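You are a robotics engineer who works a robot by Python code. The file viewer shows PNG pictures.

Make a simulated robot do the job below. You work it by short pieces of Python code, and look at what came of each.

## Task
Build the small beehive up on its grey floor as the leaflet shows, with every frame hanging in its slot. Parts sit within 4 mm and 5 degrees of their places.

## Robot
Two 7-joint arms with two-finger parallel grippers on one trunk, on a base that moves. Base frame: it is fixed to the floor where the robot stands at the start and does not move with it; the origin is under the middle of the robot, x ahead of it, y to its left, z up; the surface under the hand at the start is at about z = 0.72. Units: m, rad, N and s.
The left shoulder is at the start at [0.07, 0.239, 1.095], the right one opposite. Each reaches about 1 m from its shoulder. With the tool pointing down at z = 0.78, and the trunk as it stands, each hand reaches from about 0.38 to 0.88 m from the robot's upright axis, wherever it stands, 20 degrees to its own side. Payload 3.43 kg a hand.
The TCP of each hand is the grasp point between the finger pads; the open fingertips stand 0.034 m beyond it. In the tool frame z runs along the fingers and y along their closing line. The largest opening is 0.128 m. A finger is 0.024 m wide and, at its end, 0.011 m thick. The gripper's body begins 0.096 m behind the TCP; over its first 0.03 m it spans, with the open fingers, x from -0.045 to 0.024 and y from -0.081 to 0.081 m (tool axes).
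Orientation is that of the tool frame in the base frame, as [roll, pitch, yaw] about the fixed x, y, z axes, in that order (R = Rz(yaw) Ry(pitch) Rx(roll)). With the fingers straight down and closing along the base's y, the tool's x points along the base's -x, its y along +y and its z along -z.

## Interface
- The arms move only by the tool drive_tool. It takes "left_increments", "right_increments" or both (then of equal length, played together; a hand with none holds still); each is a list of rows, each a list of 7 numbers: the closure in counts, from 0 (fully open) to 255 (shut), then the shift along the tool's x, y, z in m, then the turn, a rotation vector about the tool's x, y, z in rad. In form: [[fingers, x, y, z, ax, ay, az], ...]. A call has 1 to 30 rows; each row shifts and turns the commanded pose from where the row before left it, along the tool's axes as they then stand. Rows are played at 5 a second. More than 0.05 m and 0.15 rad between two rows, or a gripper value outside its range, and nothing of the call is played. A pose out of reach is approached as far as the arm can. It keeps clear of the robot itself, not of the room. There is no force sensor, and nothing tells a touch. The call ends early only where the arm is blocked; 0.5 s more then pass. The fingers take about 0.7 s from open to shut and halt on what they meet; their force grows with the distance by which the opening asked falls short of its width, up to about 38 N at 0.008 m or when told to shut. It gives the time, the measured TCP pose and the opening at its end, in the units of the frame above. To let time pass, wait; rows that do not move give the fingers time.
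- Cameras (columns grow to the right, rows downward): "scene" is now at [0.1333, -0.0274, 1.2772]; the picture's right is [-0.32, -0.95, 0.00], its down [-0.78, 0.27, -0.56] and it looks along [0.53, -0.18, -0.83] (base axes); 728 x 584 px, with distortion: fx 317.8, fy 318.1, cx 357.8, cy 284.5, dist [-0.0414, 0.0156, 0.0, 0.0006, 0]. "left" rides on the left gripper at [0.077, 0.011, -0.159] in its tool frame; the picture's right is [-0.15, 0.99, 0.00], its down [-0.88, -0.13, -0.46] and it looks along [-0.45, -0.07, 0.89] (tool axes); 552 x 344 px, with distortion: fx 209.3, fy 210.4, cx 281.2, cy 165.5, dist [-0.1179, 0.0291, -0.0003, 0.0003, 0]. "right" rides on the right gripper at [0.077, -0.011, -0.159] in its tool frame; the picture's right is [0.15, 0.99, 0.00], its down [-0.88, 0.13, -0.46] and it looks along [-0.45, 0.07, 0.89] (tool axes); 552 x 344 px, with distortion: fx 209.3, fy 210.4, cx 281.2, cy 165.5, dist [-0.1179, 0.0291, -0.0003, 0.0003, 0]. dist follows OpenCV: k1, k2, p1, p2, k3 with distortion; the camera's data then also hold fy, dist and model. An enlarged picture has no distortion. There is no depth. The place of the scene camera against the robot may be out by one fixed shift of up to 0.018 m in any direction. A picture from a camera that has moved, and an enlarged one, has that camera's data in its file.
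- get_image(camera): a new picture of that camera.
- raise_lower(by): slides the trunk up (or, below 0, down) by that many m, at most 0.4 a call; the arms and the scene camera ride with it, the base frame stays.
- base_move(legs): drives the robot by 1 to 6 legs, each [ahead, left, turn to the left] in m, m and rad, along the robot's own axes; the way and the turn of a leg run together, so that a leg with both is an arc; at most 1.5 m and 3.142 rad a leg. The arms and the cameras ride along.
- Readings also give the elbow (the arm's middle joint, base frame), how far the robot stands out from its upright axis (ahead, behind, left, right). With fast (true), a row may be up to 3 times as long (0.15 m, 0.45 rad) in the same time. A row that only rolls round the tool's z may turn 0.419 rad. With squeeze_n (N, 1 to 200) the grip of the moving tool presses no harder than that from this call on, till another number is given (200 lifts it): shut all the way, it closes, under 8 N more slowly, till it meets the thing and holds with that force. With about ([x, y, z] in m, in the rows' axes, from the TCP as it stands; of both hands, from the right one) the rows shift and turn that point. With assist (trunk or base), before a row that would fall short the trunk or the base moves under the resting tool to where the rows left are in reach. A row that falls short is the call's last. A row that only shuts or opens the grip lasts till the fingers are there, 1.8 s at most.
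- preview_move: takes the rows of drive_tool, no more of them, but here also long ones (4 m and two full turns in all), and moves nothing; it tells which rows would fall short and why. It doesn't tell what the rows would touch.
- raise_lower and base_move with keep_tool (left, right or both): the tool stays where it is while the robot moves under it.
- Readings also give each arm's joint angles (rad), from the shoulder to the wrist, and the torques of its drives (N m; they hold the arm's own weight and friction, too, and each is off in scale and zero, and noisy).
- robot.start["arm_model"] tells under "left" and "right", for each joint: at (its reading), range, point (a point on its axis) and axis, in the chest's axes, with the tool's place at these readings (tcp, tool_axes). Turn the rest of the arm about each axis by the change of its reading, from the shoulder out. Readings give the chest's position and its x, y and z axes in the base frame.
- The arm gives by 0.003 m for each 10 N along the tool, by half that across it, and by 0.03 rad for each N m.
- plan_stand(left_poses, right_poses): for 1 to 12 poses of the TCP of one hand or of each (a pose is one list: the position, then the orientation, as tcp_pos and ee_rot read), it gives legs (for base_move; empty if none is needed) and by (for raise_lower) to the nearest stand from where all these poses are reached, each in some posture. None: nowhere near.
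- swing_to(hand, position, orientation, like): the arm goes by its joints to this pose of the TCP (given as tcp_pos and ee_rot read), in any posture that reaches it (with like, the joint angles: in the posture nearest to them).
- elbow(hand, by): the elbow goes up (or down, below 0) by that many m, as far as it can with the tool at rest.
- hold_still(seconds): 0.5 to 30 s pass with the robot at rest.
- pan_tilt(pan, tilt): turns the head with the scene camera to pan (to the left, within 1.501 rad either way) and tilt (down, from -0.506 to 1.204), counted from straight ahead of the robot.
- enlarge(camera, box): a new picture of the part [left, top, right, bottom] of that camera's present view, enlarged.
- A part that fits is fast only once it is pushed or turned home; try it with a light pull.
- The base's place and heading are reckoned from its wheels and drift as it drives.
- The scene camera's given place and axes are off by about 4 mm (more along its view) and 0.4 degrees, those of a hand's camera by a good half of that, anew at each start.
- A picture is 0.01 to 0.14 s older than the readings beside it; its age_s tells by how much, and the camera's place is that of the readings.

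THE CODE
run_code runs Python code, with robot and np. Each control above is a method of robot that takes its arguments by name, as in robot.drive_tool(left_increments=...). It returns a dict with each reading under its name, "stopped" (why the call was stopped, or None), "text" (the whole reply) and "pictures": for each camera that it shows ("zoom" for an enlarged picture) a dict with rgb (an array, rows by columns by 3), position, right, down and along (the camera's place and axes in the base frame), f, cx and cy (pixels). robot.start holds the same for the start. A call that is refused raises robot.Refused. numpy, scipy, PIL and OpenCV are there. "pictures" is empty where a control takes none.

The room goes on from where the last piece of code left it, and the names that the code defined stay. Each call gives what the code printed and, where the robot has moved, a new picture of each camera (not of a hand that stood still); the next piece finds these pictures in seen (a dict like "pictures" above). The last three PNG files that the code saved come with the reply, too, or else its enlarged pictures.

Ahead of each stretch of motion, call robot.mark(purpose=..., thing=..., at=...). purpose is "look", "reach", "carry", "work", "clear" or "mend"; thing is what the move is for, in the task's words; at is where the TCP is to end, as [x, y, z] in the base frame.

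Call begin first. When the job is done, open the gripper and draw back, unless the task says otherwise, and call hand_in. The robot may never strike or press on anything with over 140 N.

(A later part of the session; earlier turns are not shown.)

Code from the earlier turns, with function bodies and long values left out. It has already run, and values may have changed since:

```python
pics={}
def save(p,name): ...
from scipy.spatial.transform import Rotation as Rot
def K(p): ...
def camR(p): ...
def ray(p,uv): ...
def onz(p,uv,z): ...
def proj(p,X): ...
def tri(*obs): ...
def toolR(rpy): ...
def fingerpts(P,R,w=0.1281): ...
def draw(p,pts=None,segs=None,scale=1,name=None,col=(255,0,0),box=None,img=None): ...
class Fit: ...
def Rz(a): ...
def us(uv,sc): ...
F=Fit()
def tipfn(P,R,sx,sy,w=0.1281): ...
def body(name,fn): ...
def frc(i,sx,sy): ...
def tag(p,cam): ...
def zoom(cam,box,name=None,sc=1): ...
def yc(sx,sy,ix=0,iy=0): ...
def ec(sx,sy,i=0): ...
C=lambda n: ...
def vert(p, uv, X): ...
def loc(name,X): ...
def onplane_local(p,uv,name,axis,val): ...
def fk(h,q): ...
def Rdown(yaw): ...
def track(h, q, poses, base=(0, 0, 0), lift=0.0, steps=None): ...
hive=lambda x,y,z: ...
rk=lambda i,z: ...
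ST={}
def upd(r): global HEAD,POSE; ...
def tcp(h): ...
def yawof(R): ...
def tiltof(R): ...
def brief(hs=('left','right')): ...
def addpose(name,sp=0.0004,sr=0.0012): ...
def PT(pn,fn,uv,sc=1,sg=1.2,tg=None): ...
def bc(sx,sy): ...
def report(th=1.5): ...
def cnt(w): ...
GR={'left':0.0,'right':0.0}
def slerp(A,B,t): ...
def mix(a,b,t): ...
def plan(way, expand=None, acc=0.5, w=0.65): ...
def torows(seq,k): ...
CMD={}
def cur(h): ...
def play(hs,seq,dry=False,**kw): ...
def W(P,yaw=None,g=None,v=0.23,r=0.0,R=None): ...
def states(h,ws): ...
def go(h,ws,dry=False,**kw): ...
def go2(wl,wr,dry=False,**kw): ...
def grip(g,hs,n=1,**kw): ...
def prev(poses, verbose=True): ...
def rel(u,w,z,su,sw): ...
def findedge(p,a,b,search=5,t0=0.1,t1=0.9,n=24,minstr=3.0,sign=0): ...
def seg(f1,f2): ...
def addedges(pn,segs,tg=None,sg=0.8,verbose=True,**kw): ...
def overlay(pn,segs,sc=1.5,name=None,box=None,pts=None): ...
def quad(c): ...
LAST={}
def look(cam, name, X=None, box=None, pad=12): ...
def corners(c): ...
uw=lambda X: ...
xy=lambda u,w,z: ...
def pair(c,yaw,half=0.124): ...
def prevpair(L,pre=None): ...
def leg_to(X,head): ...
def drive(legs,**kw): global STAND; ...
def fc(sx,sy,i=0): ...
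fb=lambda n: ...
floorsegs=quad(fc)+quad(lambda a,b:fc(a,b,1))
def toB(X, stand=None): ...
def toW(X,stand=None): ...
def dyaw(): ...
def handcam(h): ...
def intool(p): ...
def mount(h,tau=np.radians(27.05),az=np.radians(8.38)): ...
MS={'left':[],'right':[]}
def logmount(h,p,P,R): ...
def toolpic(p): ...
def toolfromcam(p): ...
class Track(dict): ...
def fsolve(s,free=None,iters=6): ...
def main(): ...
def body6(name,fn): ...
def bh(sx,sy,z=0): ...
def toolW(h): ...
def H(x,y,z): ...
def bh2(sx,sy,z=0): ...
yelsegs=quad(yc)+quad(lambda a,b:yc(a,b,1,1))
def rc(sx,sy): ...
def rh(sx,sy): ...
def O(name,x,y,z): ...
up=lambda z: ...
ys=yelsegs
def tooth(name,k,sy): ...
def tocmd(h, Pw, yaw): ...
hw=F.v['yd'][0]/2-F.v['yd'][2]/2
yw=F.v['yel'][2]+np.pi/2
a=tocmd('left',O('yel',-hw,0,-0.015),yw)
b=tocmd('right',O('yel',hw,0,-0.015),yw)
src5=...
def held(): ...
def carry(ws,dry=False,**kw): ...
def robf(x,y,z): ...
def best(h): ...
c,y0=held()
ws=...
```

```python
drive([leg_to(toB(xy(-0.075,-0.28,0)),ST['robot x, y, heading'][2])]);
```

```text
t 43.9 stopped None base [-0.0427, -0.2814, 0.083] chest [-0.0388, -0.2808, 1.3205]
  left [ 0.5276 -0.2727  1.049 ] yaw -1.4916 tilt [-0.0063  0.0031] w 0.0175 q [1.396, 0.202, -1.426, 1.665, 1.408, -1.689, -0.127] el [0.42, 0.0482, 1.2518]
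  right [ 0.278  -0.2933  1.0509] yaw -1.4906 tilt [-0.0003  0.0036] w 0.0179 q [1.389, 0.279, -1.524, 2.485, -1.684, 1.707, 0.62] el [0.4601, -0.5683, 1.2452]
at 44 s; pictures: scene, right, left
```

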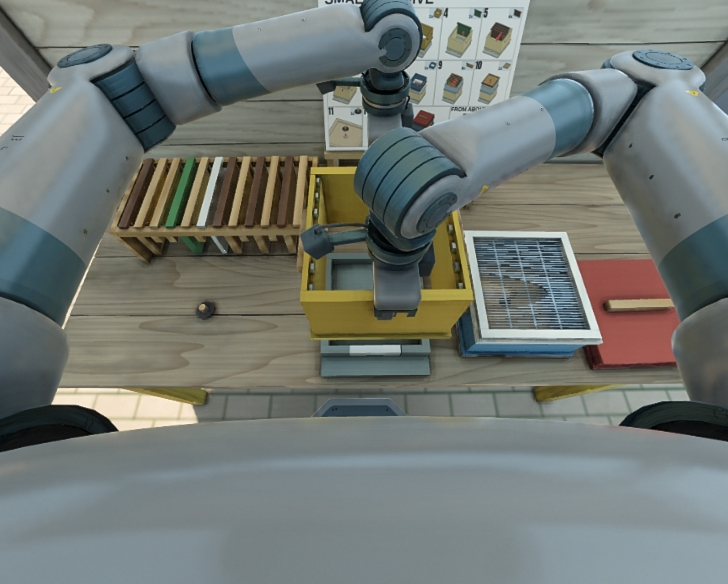

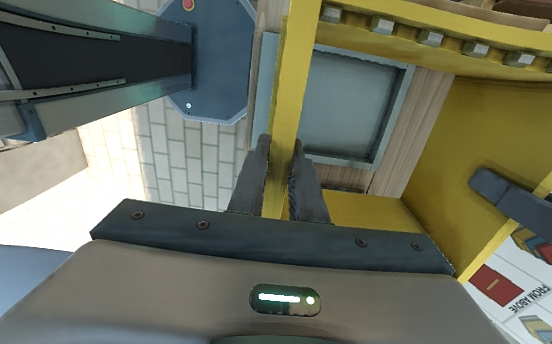

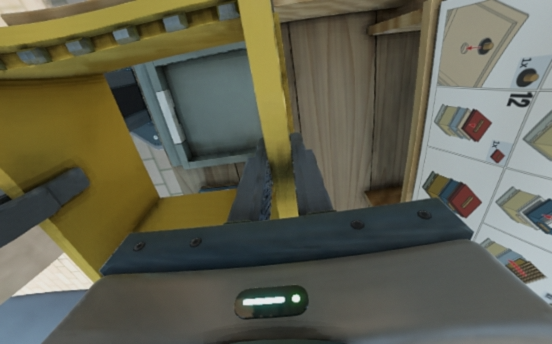

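```python
look('left','l7',box=[30,0,330,210]);look('right','r6',box=[230,0,530,210]);look('scene','s9',box=[285,160,490,385]);look('scene','s9_rack',box=[105,145,320,270]);look('scene','s9_st',box=[450,220,680,380])
LAST['left']=pics['l7'];LAST['right']=pics['r6']
for h in('left','right'): logmount(h,LAST[h],*tcp(h)); P,R=best(h); CMD[h]=(P,Rdown(yawof(R)))
c,y0=held()
F.add('yh',np.r_[toW(c)+up(0.015),0,0,y0+np.pi/2+dyaw()])
def yh(sx,sy,ix=0,iy=0,z=0): return body6('yh',lambda v:[sx*(v['yd'][0]/2-ix*v['yd'][2]),sy*(v['yd'][1]/2-iy*v['yd'][3]),z])
def yfoot(sx,sy): return body6('yh',lambda v:[sx*(v['yd'][0]/2-v['yd'][2]),sy*(v['yd'][1]/2-v['yd'][2]),-v['yH'][0]])
F.add('yH',[0.158],0.003)
yhs=quad(yh)+quad(lambda a,b:yh(a,b,1,1))+quad(yfoot)
for n,sc in(('l7',2.2),('r6',2.2),('s9',1.7)): overlay(n,floorsegs+yhs,sc)
```

```text
at 44 s; pictures: l7.png, r6.png, s9.png
```

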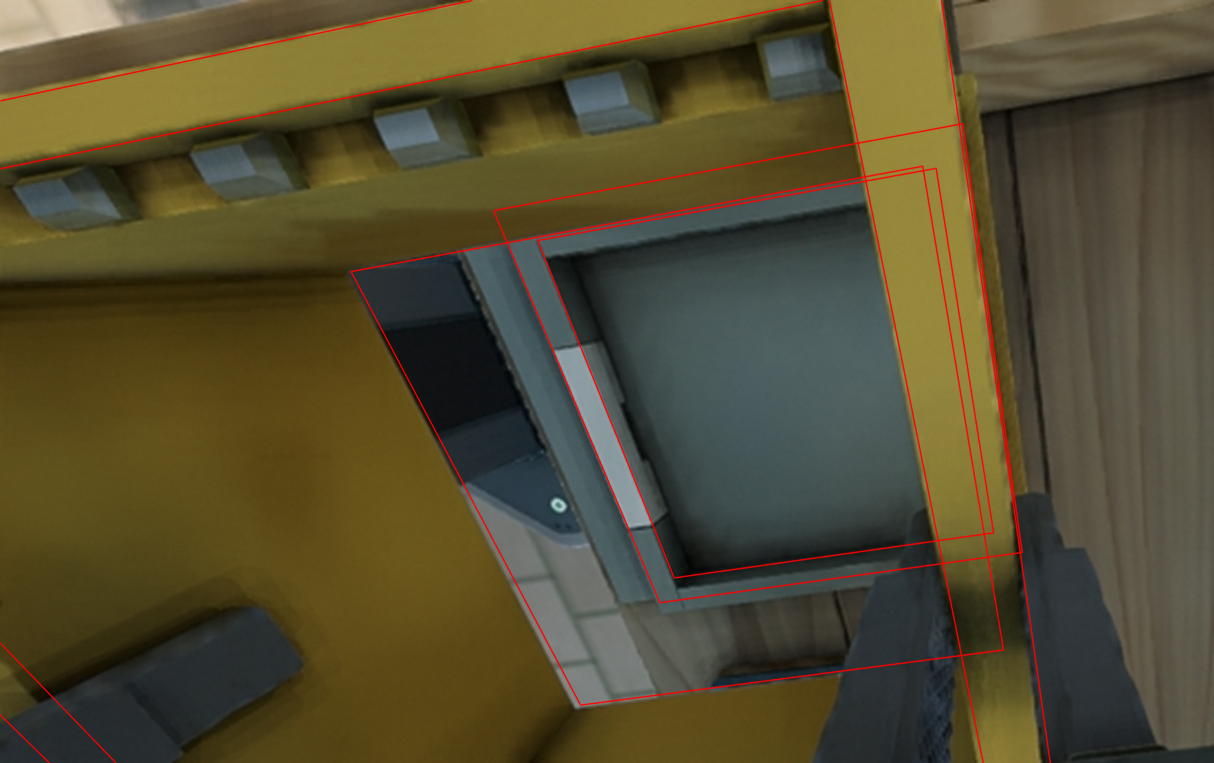

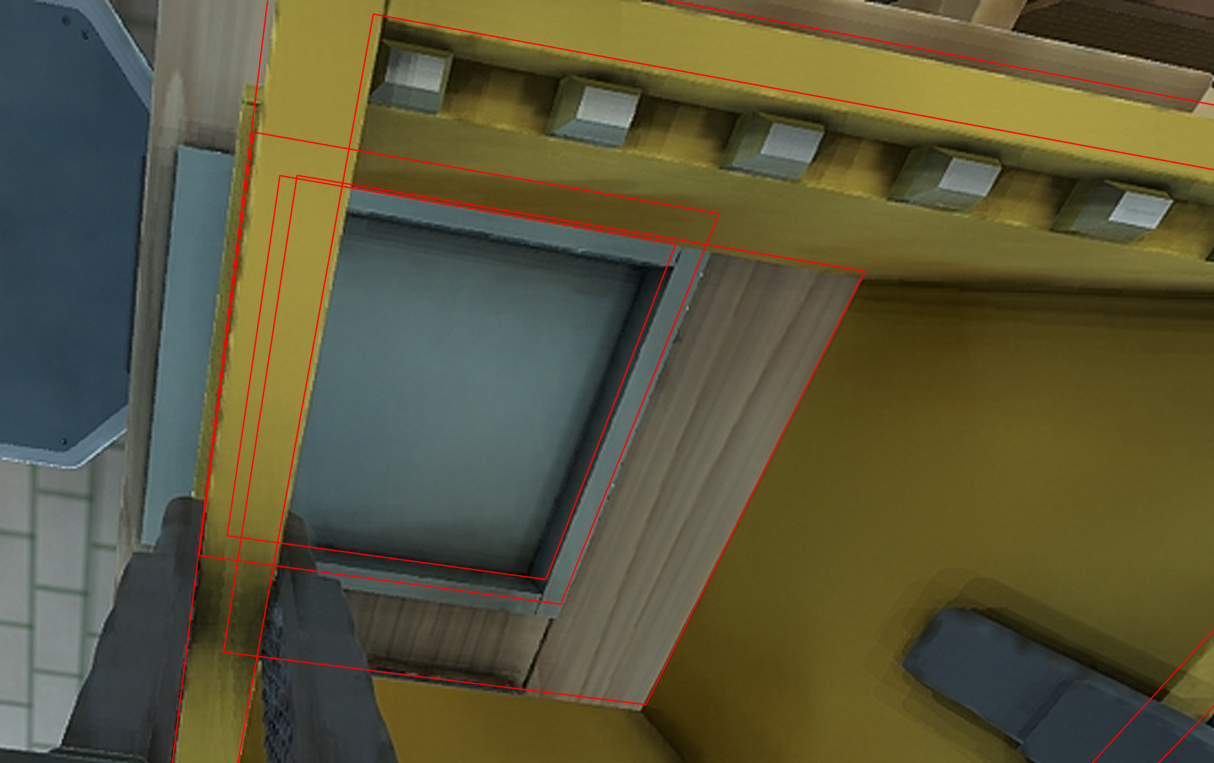

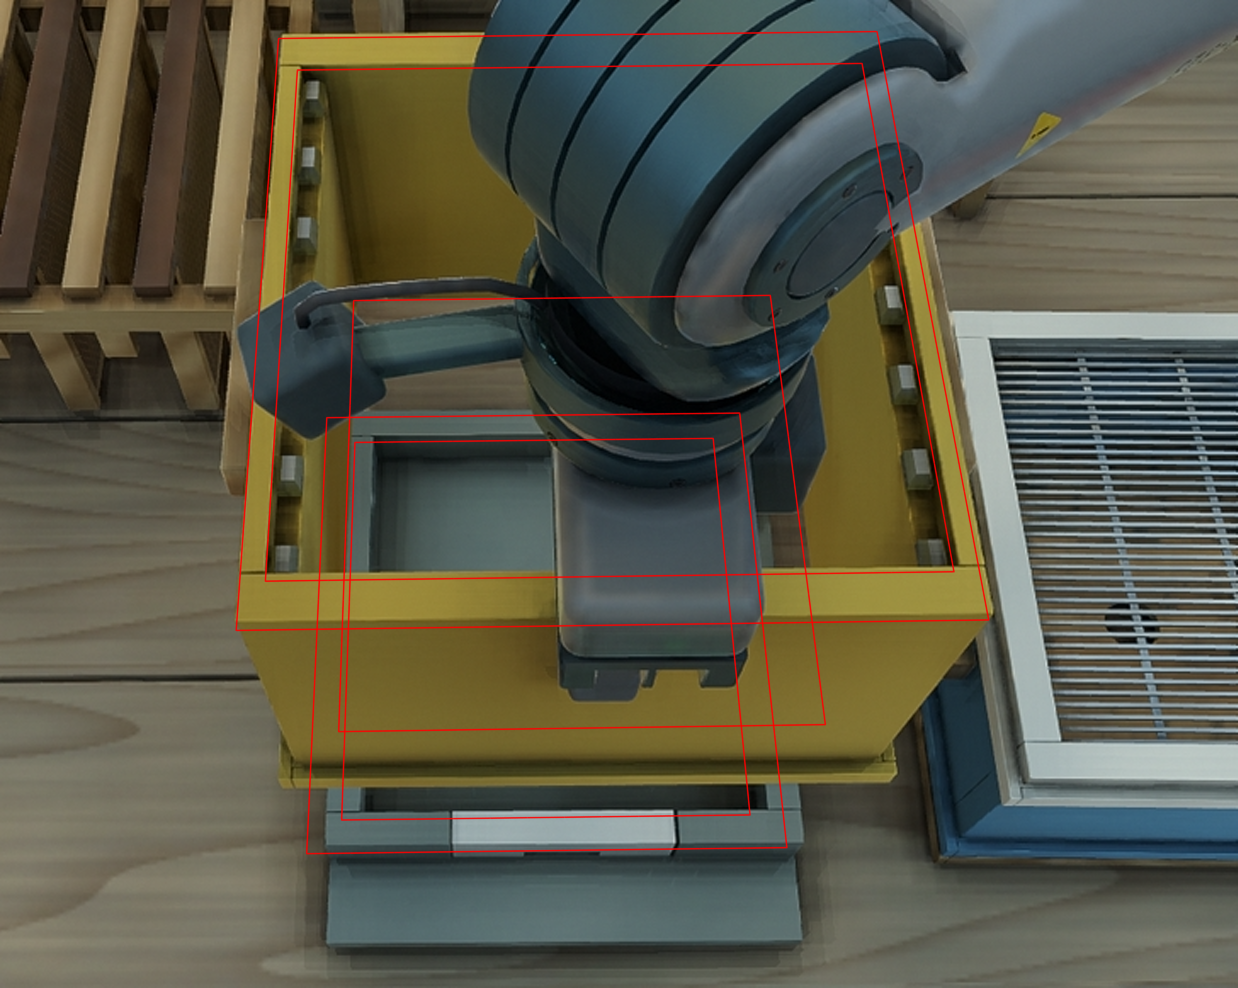

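```python
def tooth6(name,k,sy): return body6(name,lambda v:[k*v['td'][0],sy*v['td'][1],v['td'][2]])
for fn,uv in [(fc(-1,1,1),(547,259)),(fc(-1,-1,1),(675,588)),(yfoot(-1,1),(351,272)),(yfoot(-1,-1),(576,710))]: PT('l7',fn,uv,2.2,0.8)
for fn,uv in [(fc(1,1,1),(672,266)),(fc(1,-1,1),(541,595)),(fc(1,-1),(553,617)),(yfoot(1,1),(864,271)),(yfoot(1,-1),(642,711))]: PT('r6',fn,uv,2.2,0.8)
for k,uv in zip((3,2,1,0),[(788,62),(594,96),(403,128),(220,160)]): PT('l7',tooth6('yh',k,1),uv,2.2,2)
for k,uv in zip((-3,-2,-1,0,1),[(415,70),(606,105),(791,141),(970,175),(1140,209)]): PT('r6',tooth6('yh',k,1),uv,2.2,2)
for fn,uv in [(fc(-1,1),(326,846)),(fc(-1,-1),(803,842)),(fb('sLb'),(451,812)),(fb('sRb'),(678,810)),(fc(-1,1,1),(360,812)),(fc(-1,-1,1),(768,811)),(fc(1,1,1),(375,436)),
  (yh(1,1),(281,35)),(yh(1,1,1,1),(301,66)),(yh(-1,1,1,1),(268,573)),(yh(-1,1),(239,622)),(yh(-1,-1,1,1),(957,566)),(yh(-1,-1),(993,614)),
  (ec(1,1),(962,312)),(ec(1,1,1),(990,338)),(ec(-1,1,1),(1061,741)),(ec(-1,1),(1029,777))]: PT('s9',fn,uv,1.7,1.0)
print(F.solve()); F.show(['stand_3','yh','yH','floor']); report(2)
def fseg(i): return [seg(frc(i,-1,1),frc(i,1,1)),seg(frc(i,-1,-1),frc(i,1,-1)),seg(frc(i,1,1),frc(i,1,-1)),seg(frc(i,-1,1),frc(i,-1,-1))]
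racksegs=sum([fseg(i) for i in range(12)],[])
overlay('s9_rack',racksegs,1.8)
print(loc('floor',F.v['yh'][:3]),F.v['yh'][3:]-[0,0,F.v['floor'][2]])
```

```text
rms 0.60 n 698
stand_3 [-0.0045  0.0033  0.0192] +- [0.0008 0.0007 0.002 ]
yh [ 0.3982 -0.2804  1.0672 -0.004   0.0015  0.1017] +- [0.0007 0.0006 0.001  0.0026 0.0021 0.0023]
yH [0.1582] +- [0.0009]
floor [ 0.3972 -0.2792  0.0939  0.769 ] +- [0.0005 0.0004 0.0012 0.0009]
r6 [392.4545 122.9091] [-0.4249  2.2001]
s9 [565.6765 183.3235] [-4.8777 -0.2519]
[ 0.0008 -0.0013  0.2982] [-0.004   0.0015  0.0078]
at 44 s; pictures: s9_rack.png
```

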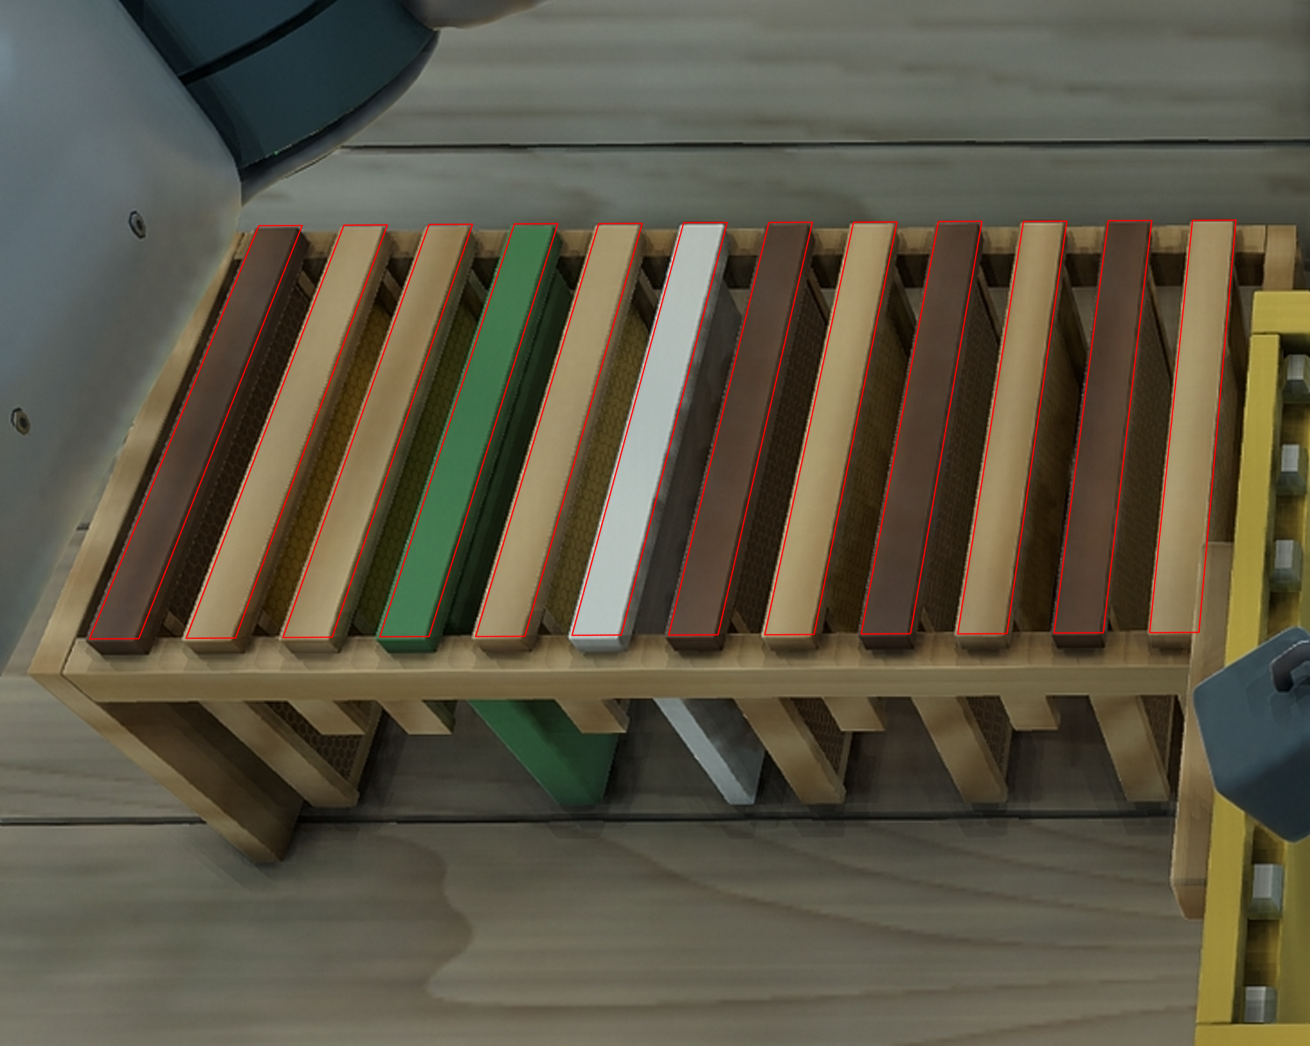

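```python
F.pts=[q for q in F.pts if not (q[4]=='s9' and abs(q[2][0]-565.68)<0.1)]
addedges('s9_rack',sum([[(fseg(i)[0],dict(t0=0.35,t1=0.95)),fseg(i)[2]] for i in (1,2,4,6,8,10)],[]),search=2.5,sg=1.2,verbose=False)
print(F.solve()); F.show(['stand_3','yh','floor','rack'])
def correct(name,target_z,ref='floor',zb=0.16,tilt=True):
    # rigid move of both hands that puts the held body 'name' on the outline of ref, top at target_z
    c,y0=held(); Pb=toB(F.v[name][:3]); Rb=Rz(-dyaw())@Rot.from_rotvec(F.v[name][3:]).as_matrix()
    v=F.v[ref]; Pt=toB([v[0],v[1],target_z]); Rt=Rz(v[2]-dyaw())
    if not tilt:
        e=Rot.from_matrix(Rt@Rb.T).as_rotvec(); dR=Rz(e[2]); foot=Pb+Rb@np.array([0,0,-zb]); return Pt+up(-zb)+dR@(c-foot),dR@Rz(y0)
    dR=Rt@Rb.T; return Pt+dR@(c-Pb),dR@Rz(y0)
P,R=correct('yh',0.944,tilt=False); c,y0=held(); print(P-c,Rot.from_matrix(R@Rz(-y0)).as_rotvec())
carry([(P+up(0.07),R,0.14,0.03),(P,R,0.1,0)])
look('left','l8',box=[30,0,330,210]);look('right','r7',box=[230,0,530,210]);look('scene','s10',box=[295,195,465,385])
LAST['left']=pics['l8'];LAST['right']=pics['r7']
F.add('yh2',np.r_[H(0,0,0.944),F.v['yh'][3:5],F.v['floor'][2]])
def boxfns(name,dn='yd',hn='yH'):
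    top=lambda sx,sy,ix=0,iy=0:body6(name,lambda v:[sx*(v[dn][0]/2-ix*v[dn][2]),sy*(v[dn][1]/2-iy*v[dn][3]),0])
    foot=lambda sx,sy:body6(name,lambda v:[sx*(v[dn][0]/2-v[dn][2]),sy*(v[dn][1]/2-v[dn][2]),-v[hn][0]])
    return top,foot
yt2,yf2=boxfns('yh2'); y2s=quad(yt2)+quad(lambda a,b:yt2(a,b,1,1))+quad(yf2)
for n,sc in(('l8',2.2),('r7',2.2),('s10',1.7)): overlay(n,floorsegs+y2s,sc)
```

```text
rms 0.56 n 720
stand_3 [-0.0044  0.0031  0.017 ] +- [0.0007 0.0007 0.0015]
yh [ 0.3983 -0.2806  1.0672 -0.0037  0.0017  0.0995] +- [0.0007 0.0006 0.001  0.0026 0.0021 0.0019]
floor [ 0.3972 -0.2793  0.0936  0.769 ] +- [0.0005 0.0004 0.0011 0.0009]
rack [ 0.639  -0.0723  0.0955  0.88  ] +- [0.0007 0.0005 0.0013 0.0009]
[-0.0007  0.002  -0.1232] [ 0.      0.     -0.0059]
  left 7 rows; err [ 2.0838 -1.6809 -1.1793] mm [-0.0035  0.0074 -0.0018] w 0.0175 t 45.8
  right 7 rows; err [ 0.039  1.329 -0.865] mm [ 0.0017  0.0037 -0.    ] w 0.0179 t 45.8
at 46 s; pictures: scene, right, left, l8.png, r7.png, s10.png
```

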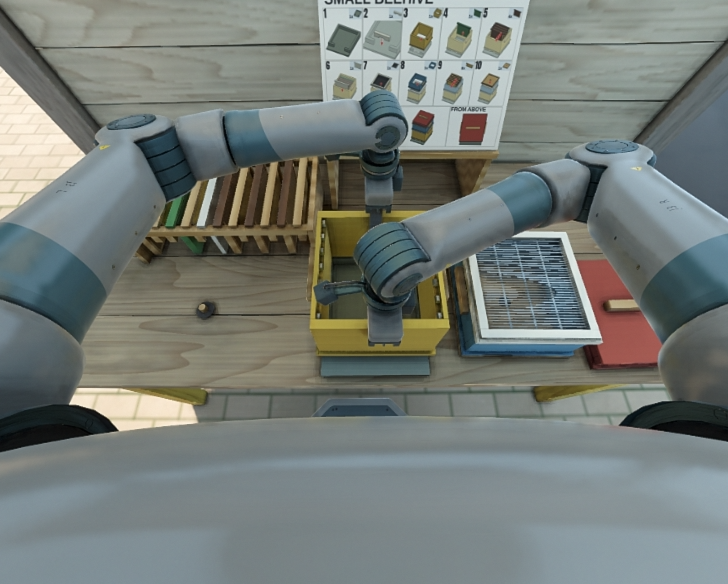

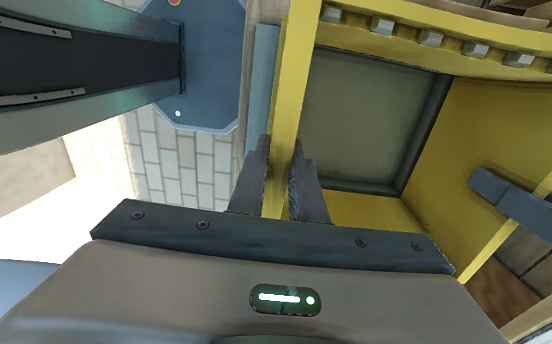

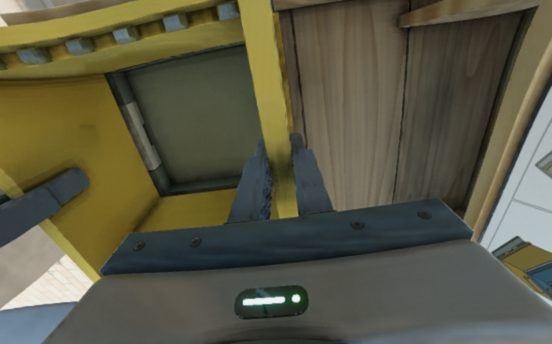

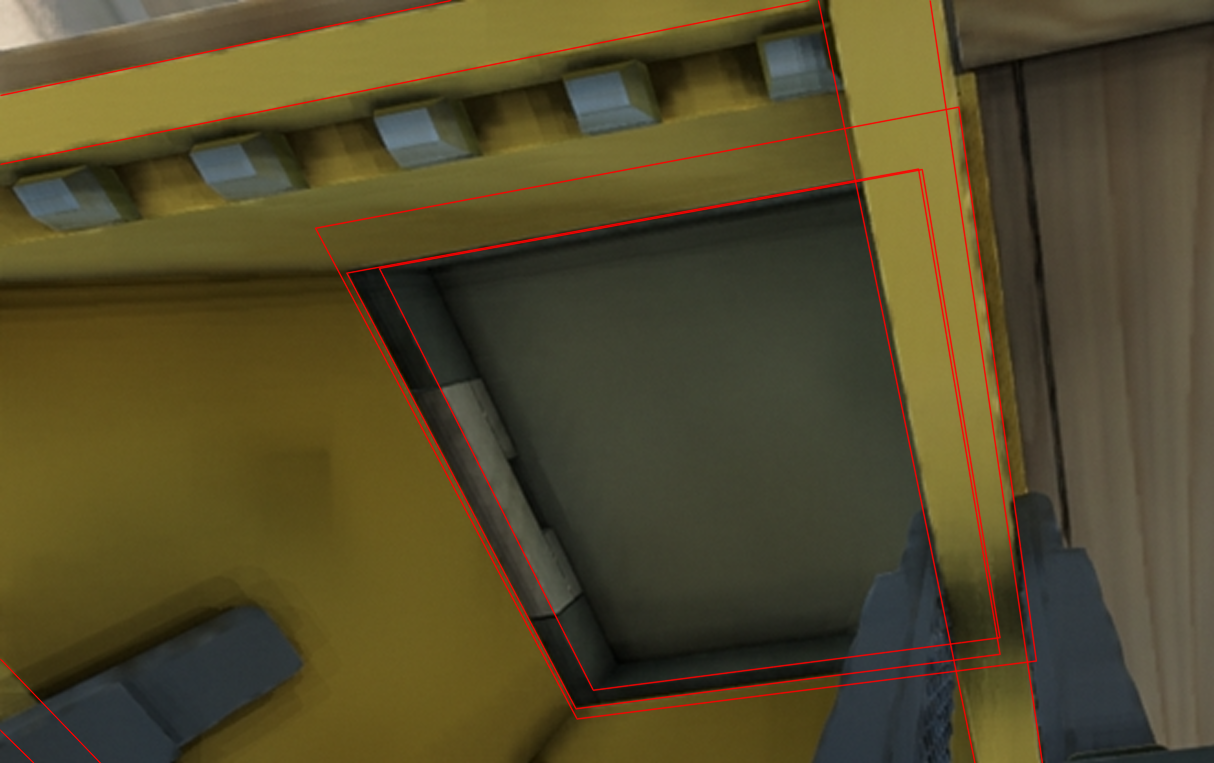

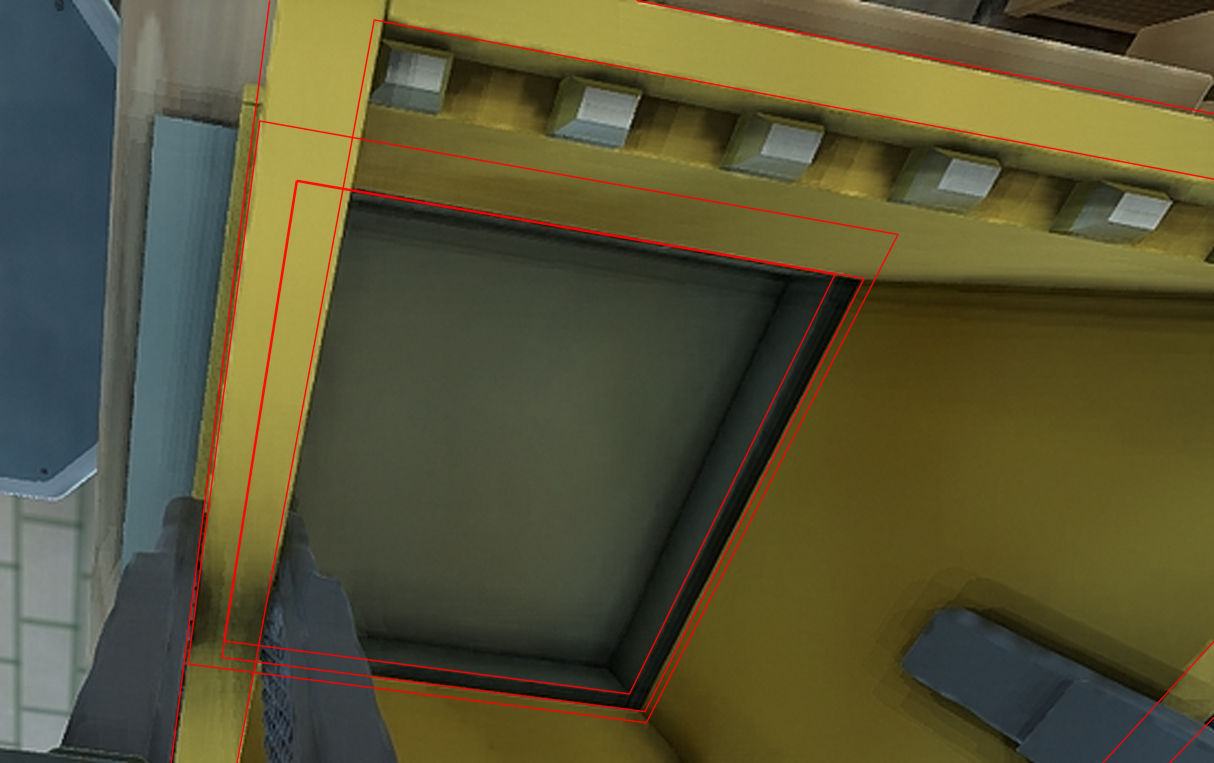

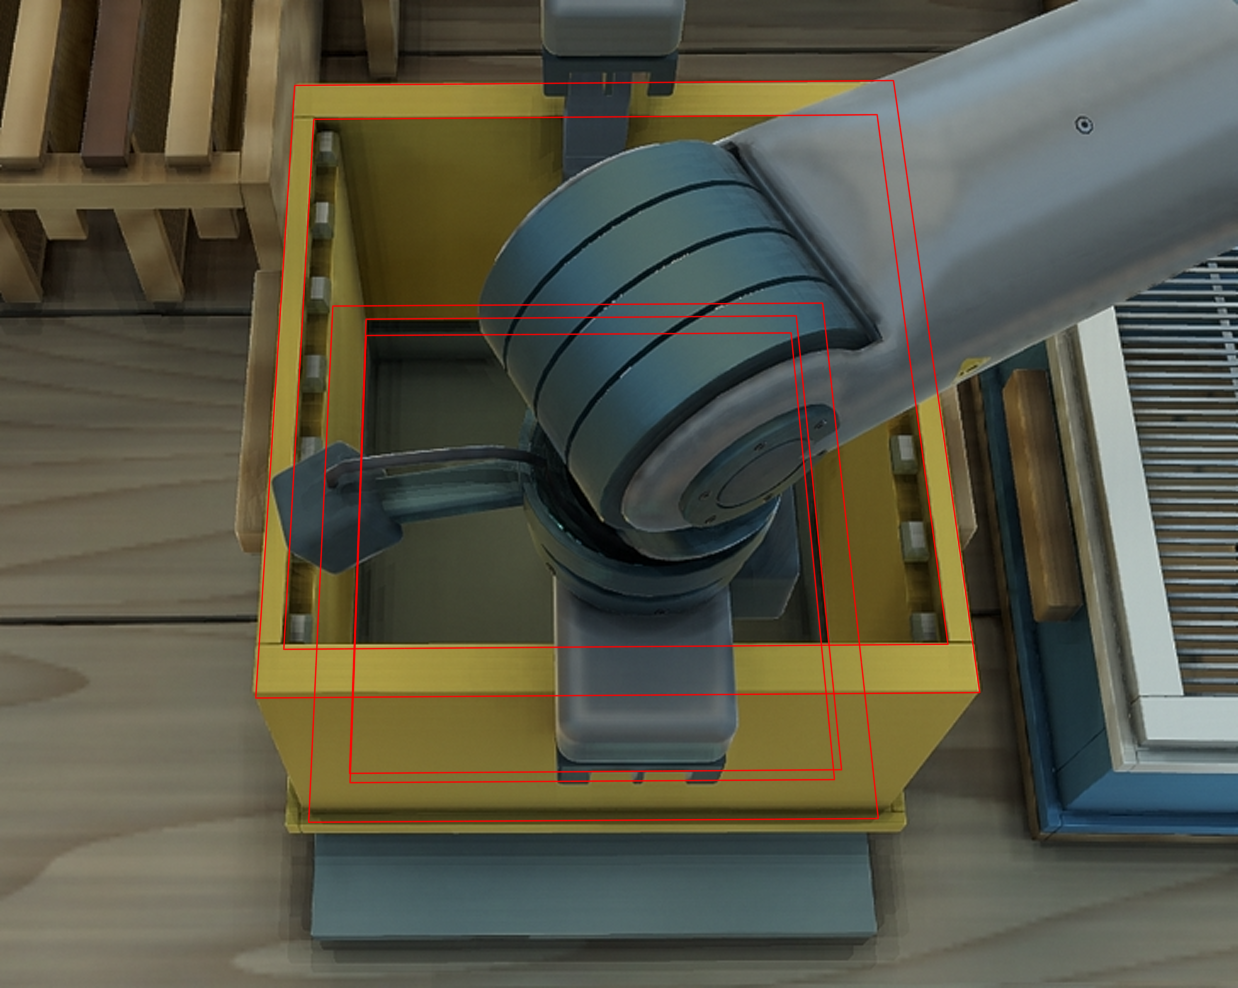

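```python
for fn,uv in [(yf2(-1,1),(351,272)),(yf2(-1,-1),(576,709)),(fb('sLb'),(441,387)),(fb('sRb'),(555,615))]: PT('l8',fn,uv,2.2,0.8)
for fn,uv in [(yf2(1,1),(863,274)),(yf2(1,-1),(642,711))]: PT('r7',fn,uv,2.2,0.8)
for k,uv in zip((3,2,1,0),[(788,62),(594,96),(403,128),(220,160)]): PT('l8',tooth6('yh2',k,1),uv,2.2,2)
for k,uv in zip((-3,-2,-1,0,1),[(415,70),(606,105),(791,141),(970,175),(1140,209)]): PT('r7',tooth6('yh2',k,1),uv,2.2,2)
for fn,uv in [(yt2(1,1),(293,84)),(yt2(1,1,1,1),(315,117)),(yt2(-1,1,1,1),(287,645)),(yt2(-1,1),(256,691)),(yt2(-1,-1,1,1),(947,642)),(yt2(-1,-1),(979,690))]: PT('s10',fn,uv,1.7,1.0)
print(F.solve()); F.show(['stand_3','yh2']); print(loc('floor',F.v['yh2'][:3]),loc('floor',body6('yh2',lambda v:[0,0,-0.16])(F.v)),F.v['yh2'][3:]-[0,0,F.v['floor'][2]])
P,R=correct('yh2',0.769+0.158,tilt=False); c,y0=held(); print(P-c,Rot.from_matrix(R@Rz(-y0)).as_rotvec())
T0={h:np.array(ST[h+'_joint torques']) for h in('left','right')}; print(T0)
```

```text
rms 0.57 n 762
stand_3 [-0.0045  0.0031  0.0172] +- [0.0007 0.0006 0.0015]
yh2 [ 0.398  -0.2791  0.9433 -0.0033  0.0042  0.0921] +- [0.0007 0.0007 0.001  0.0027 0.0022 0.0022]
[0.0007 0.0001 0.1744] [ 0.0001 -0.0004  0.0144] [-0.0033  0.0042 -0.0014]
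[-0.0001  0.0004 -0.0163] [0.     0.     0.0014]
{'left': array([40.63, -0.82, 13.76,  5.5 ,  0.29,  0.46,  0.  ]), 'right': array([18.13, -2.37,  7.46,  3.37,  0.11, -0.16, -0.1 ])}
at 46 s; pictures: none, as the robot has not moved
```

```python
carry([(P+up(-0.002),R,0.04,0)]); brief()
print({h:np.array(ST[h+'_joint torques'])-T0[h] for h in T0})
look('left','l9',box=[30,0,330,210]);look('right','r8',box=[230,0,530,210]);look('scene','s11',box=[295,200,465,385])
LAST['left']=pics['l9'];LAST['right']=pics['r8']
for h in('left','right'): print(loc('floor',toolW(h)[0]))
F.add('Y',np.r_[H(0,0,0.927),0,0,F.v['floor'][2]]); Yt,Yf=boxfns('Y'); Ys=quad(Yt)+quad(lambda a,b:Yt(a,b,1,1))
overlay('l9',[],2);overlay('r8',[],2);overlay('s11',Ys,1.7)
```

```text
left 3 rows; err [ 2.2834 -1.7279  4.891 ] mm [-0.002   0.0004 -0.0032] w 0.0175 t 46.8
  right 3 rows; err [-0.6894  0.5302  3.4054] mm [0.0039 0.0009 0.0016] w 0.0179 t 46.8
t 46.8 stopped None base [-0.0427, -0.2814, 0.083] chest [-0.0394, -0.2815, 1.3238]
  left [ 0.5278 -0.2723  0.9133] yaw -1.4996 tilt [-0.002   0.0004] w 0.0175 q [1.213, 0.195, -1.532, 1.567, 1.216, -1.534, -0.201] el [0.4048, 0.0444, 1.1752]
  right [ 0.2767 -0.2902  0.9141] yaw -1.4946 tilt [0.0039 0.0009] w 0.0179 q [1.155, 0.323, -1.765, 2.356, -2.082, 1.627, 0.487] el [0.4293, -0.5943, 1.1461]
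{'left': array([-7.32, -0.01, -3.36, -0.84,  0.58,  0.55, -0.12]), 'right': array([-3.47,  0.5 , -2.13,  0.1 ,  0.17, -0.53,  0.2 ])}
[0.1259 0.0019 0.1455]
[-0.124   0.0017  0.1461]
at 47 s; pictures: scene, right, left, l9.png, r8.png, s11.png
```

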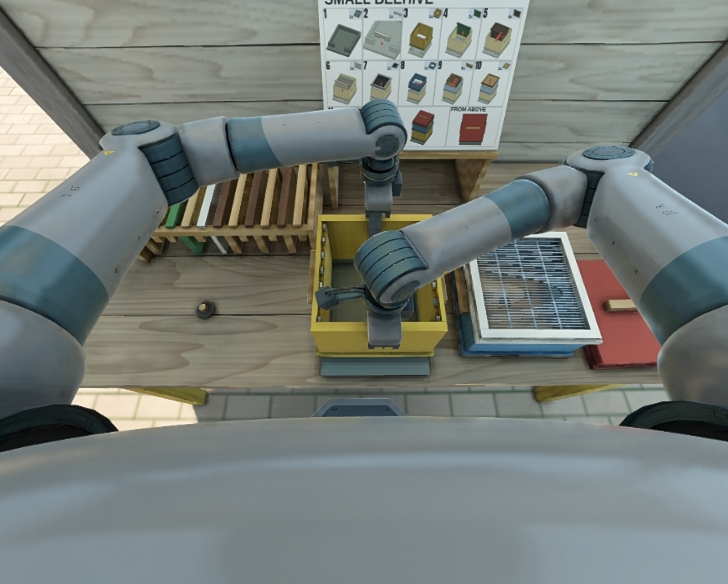

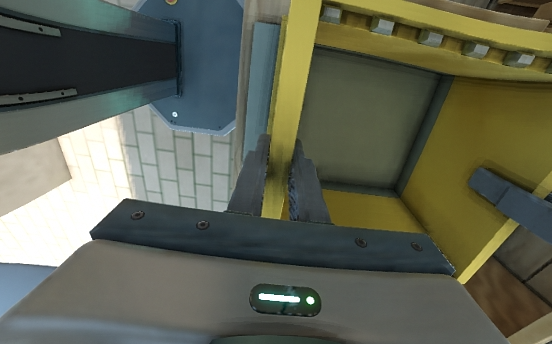

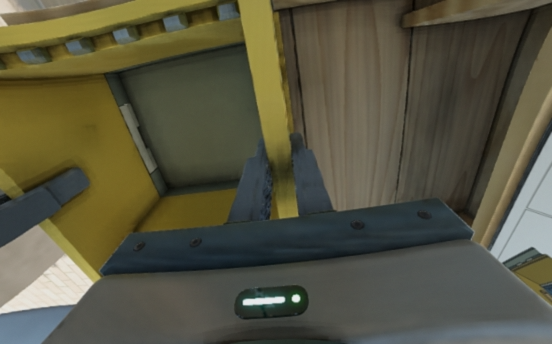

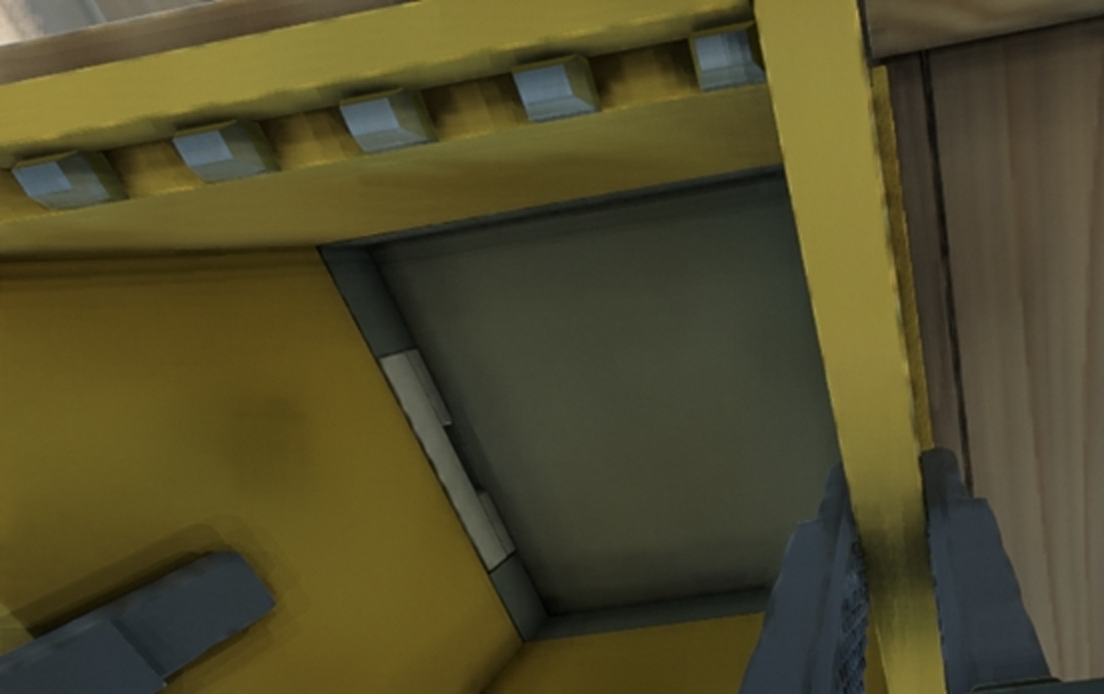

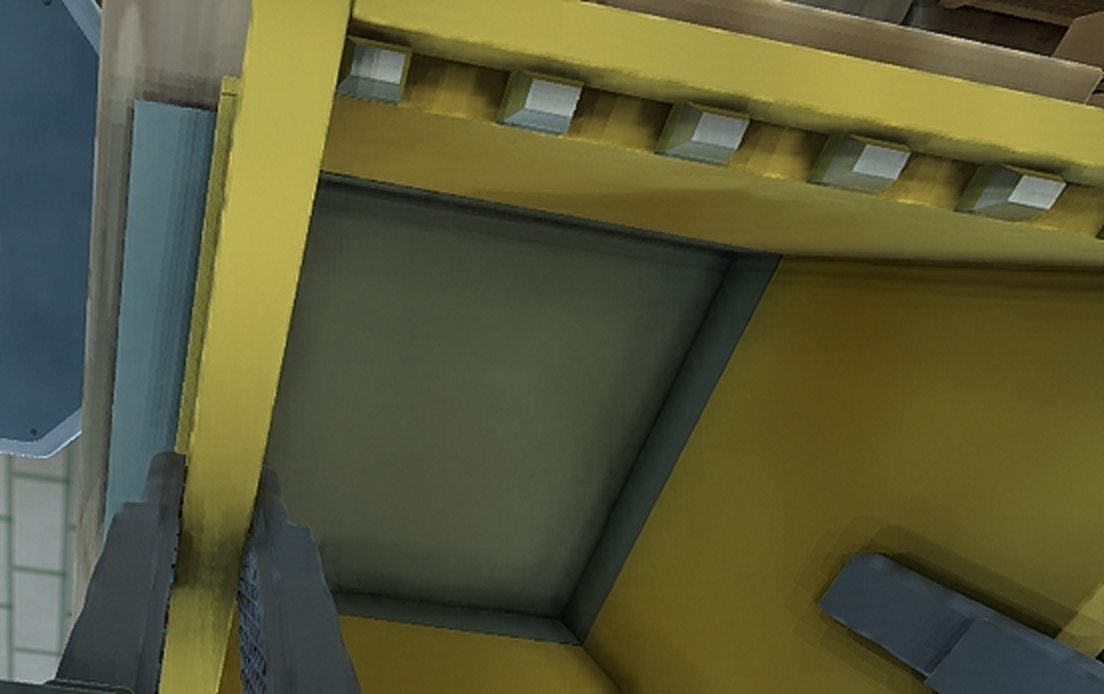

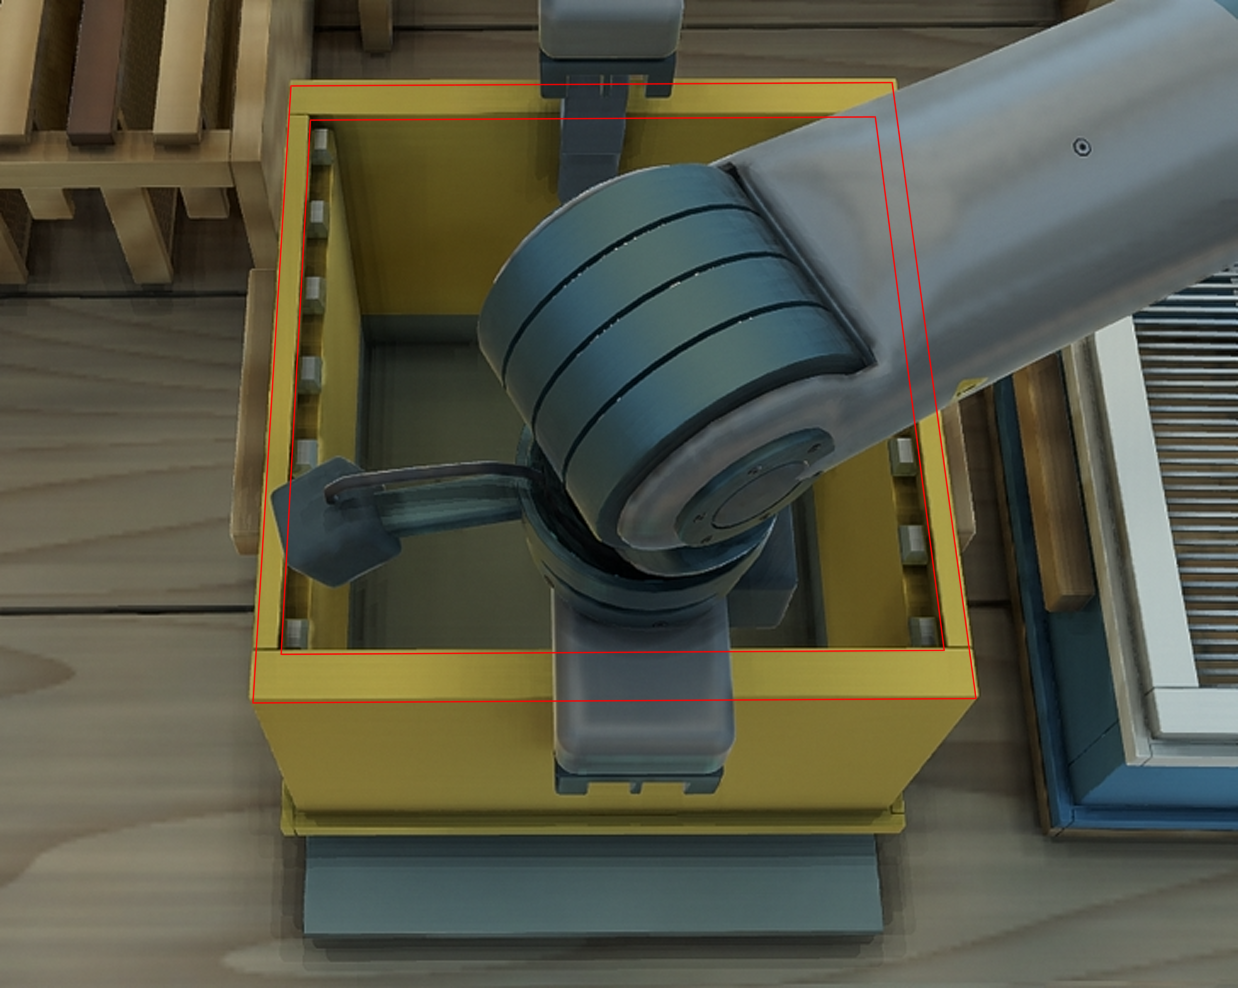

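```python
q=C('s9_rack'); pit=F.v['rd'][0]
for n,i,uv,dy in [('brown11',11,(357,805),-0.01),('green',8,(598,805),-0.01),('brown5',5,(845,802),-0.01),('light10',10,(364,733),-0.01),('light9',9,(448,733),-0.01),('white',6,(754,803),-0.006),('lug',8,(434,652),-0.01)]:
    print(n,onplane_local(q,us(uv,1.8),'rack',1,i*pit+dy))
print('lug',loc('rack',vert(q,us((434,652),1.8),frc(8,-1,-1)(F.v))))
def RK(i,z,x=0.0): return O('rack',x+F.v['fo%d'%i][0],i*F.v['rd'][0]+F.v['fo%d'%i][1],z)
ry=F.v['rack'][2]-dyaw(); OPEN=cnt(0.0275)
robot.mark(purpose='clear',thing='yellow box',at=list(toB(H(0.125,0,1.0))))
grip(cnt(0.04),['left','right'])
for h in('left','right'):
    LAST[h]=tag(robot.get_image(camera=h)['pictures'][h],h); logmount(h,LAST[h],*tcp(h)); P,R=best(h); print(h,(P-CMD[h][0])*1000); CMD[h]=(P,Rdown(yawof(R)))
a=CMD['left'][0];b=CMD['right'][0]
wl=[W(a+up(0.11),r=0.04,v=0.18),W(toB(RK(7,0.13,-0.03)),ry-0.1,OPEN,r=0.06),W(toB(RK(8,0.052)),ry,OPEN)]
wr=[W(b+up(0.11)),W(toB(O('exc',-0.02,-0.09,0.18)),ry-0.15,cnt(0.04)),W(toB(O('exc',0,-0.117,0.13)),F.v['exc'][2]-dyaw(),cnt(0.04))]
go2(wl,wr,dry=True);
```

```text
brown11 [-0.099   0.4129 -0.1493]
green [-0.1013  0.2976 -0.1473]
brown5 [-0.099   0.1822 -0.1499]
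light10 [-0.1005  0.3745 -0.0871]
light9 [-0.102   0.336  -0.0854]
white [-0.1     0.2247 -0.1486]
lug [-0.1161  0.2976 -0.0073]
lug [-0.1154  0.2983 -0.0083]
  grip [0.0402, 0.0401] None
left [ 0.9391 -3.0861  0.077 ]
right [ 0.2051 -0.949  -0.8745]
18 rows: right hand would fall short: row 6, 7, 8, 9, 10, 11, 12, 13, 14, 15, 16, 17 (row 6: joint 4 at its end (1 is at the shoulder); short by 0.04 m and 0.122 rad; another posture of the arm reaches the last pose; with assist the robot looks for a place from which the rows are in reach)
at 47 s; pictures: scene, right, left
```

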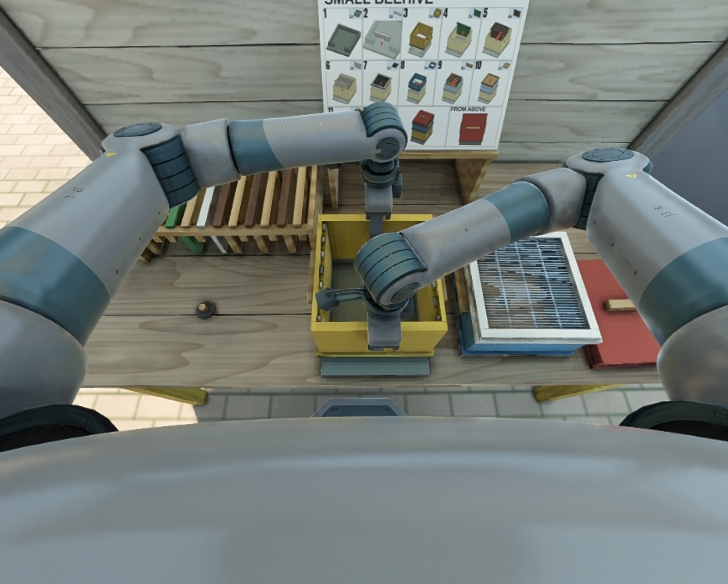

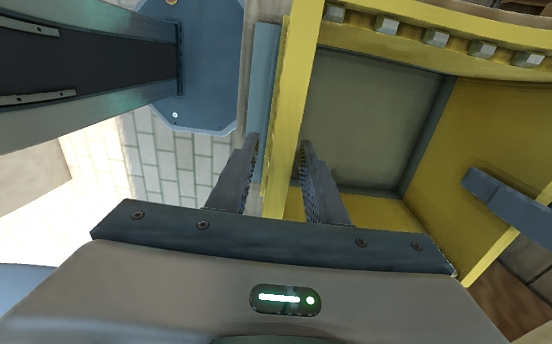

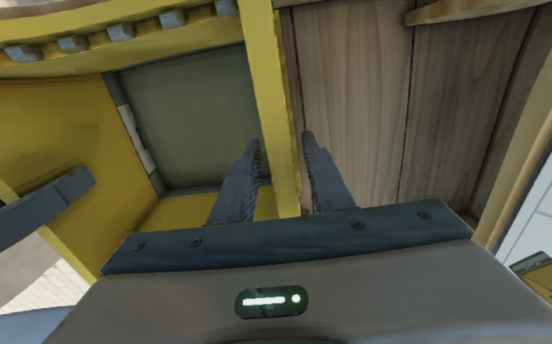

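```python
wl=[W(a+up(0.10),r=0.035,v=0.18),W(toB(xy(0.53,-0.13,1.015)),-0.9,cnt(0.034),r=0.08),W(toB(RK(7,0.12,-0.02)),ry-0.1,OPEN,r=0.05),W(toB(RK(8,0.052)),ry,OPEN)]
wr=[W(b+up(0.10)),W(toB(xy(0.35,-0.46,1.015)),-1.0),W(toB(O('exc',0,-0.09,0.15)),ry-0.15,cnt(0.04)),W(toB(O('exc',0,-0.117,0.12)),F.v['exc'][2]-dyaw(),cnt(0.04))]
r=go2(wl,wr,dry=True)
if 'every row' in r['text']:
    robot.mark(purpose='reach',thing='green frame',at=list(toB(RK(8,0.02))))
    go2(wl,wr); brief()
    look('left','l10',box=[150,0,410,220]); LAST['left']=pics['l10']; logmount('left',LAST['left'],*tcp('left'))
    print(loc('rack',toolW('left')[0])-[0,8*pit,0],yawof(toolW('left')[1])-F.v['rack'][2])
    overlay('l10',fseg(7)+fseg(8)+fseg(9),2.4)
    look('scene','s12',box=[295,200,465,385]); overlay('s12',Ys,1.6)
```

```text
19 rows: every row is in reach
  left 19 rows; err [-1.8455  1.9578 -4.6777] mm [-0.0041  0.0057  0.0002] w 0.0278 t 51.7
  right 19 rows; err [-0.1371  0.309  -0.3993] mm [0.0013 0.0041 0.0025] w 0.0401 t 51.7
t 51.7 stopped None base [-0.0427, -0.2815, 0.083] chest [-0.0406, -0.2825, 1.3224]
  left [0.621  0.2288 0.9274] yaw 0.0786 tilt [-0.0041  0.0057] w 0.0278 q [1.199, 0.803, -1.306, 1.119, 1.347, -1.452, 0.297] el [0.2852, 0.2728, 1.2122]
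  right [ 0.44   -0.741   0.9776] yaw 0.0616 tilt [0.0013 0.0041] w 0.0401 q [1.368, 1.426, -1.655, 2.032, -1.724, 1.33, -2.501] el [0.1703, -0.9266, 1.3016]
[-0.0013  0.0026  0.0489] -0.0008611707460005058
at 52 s; pictures: scene, right, left, l10.png, s12.png
```

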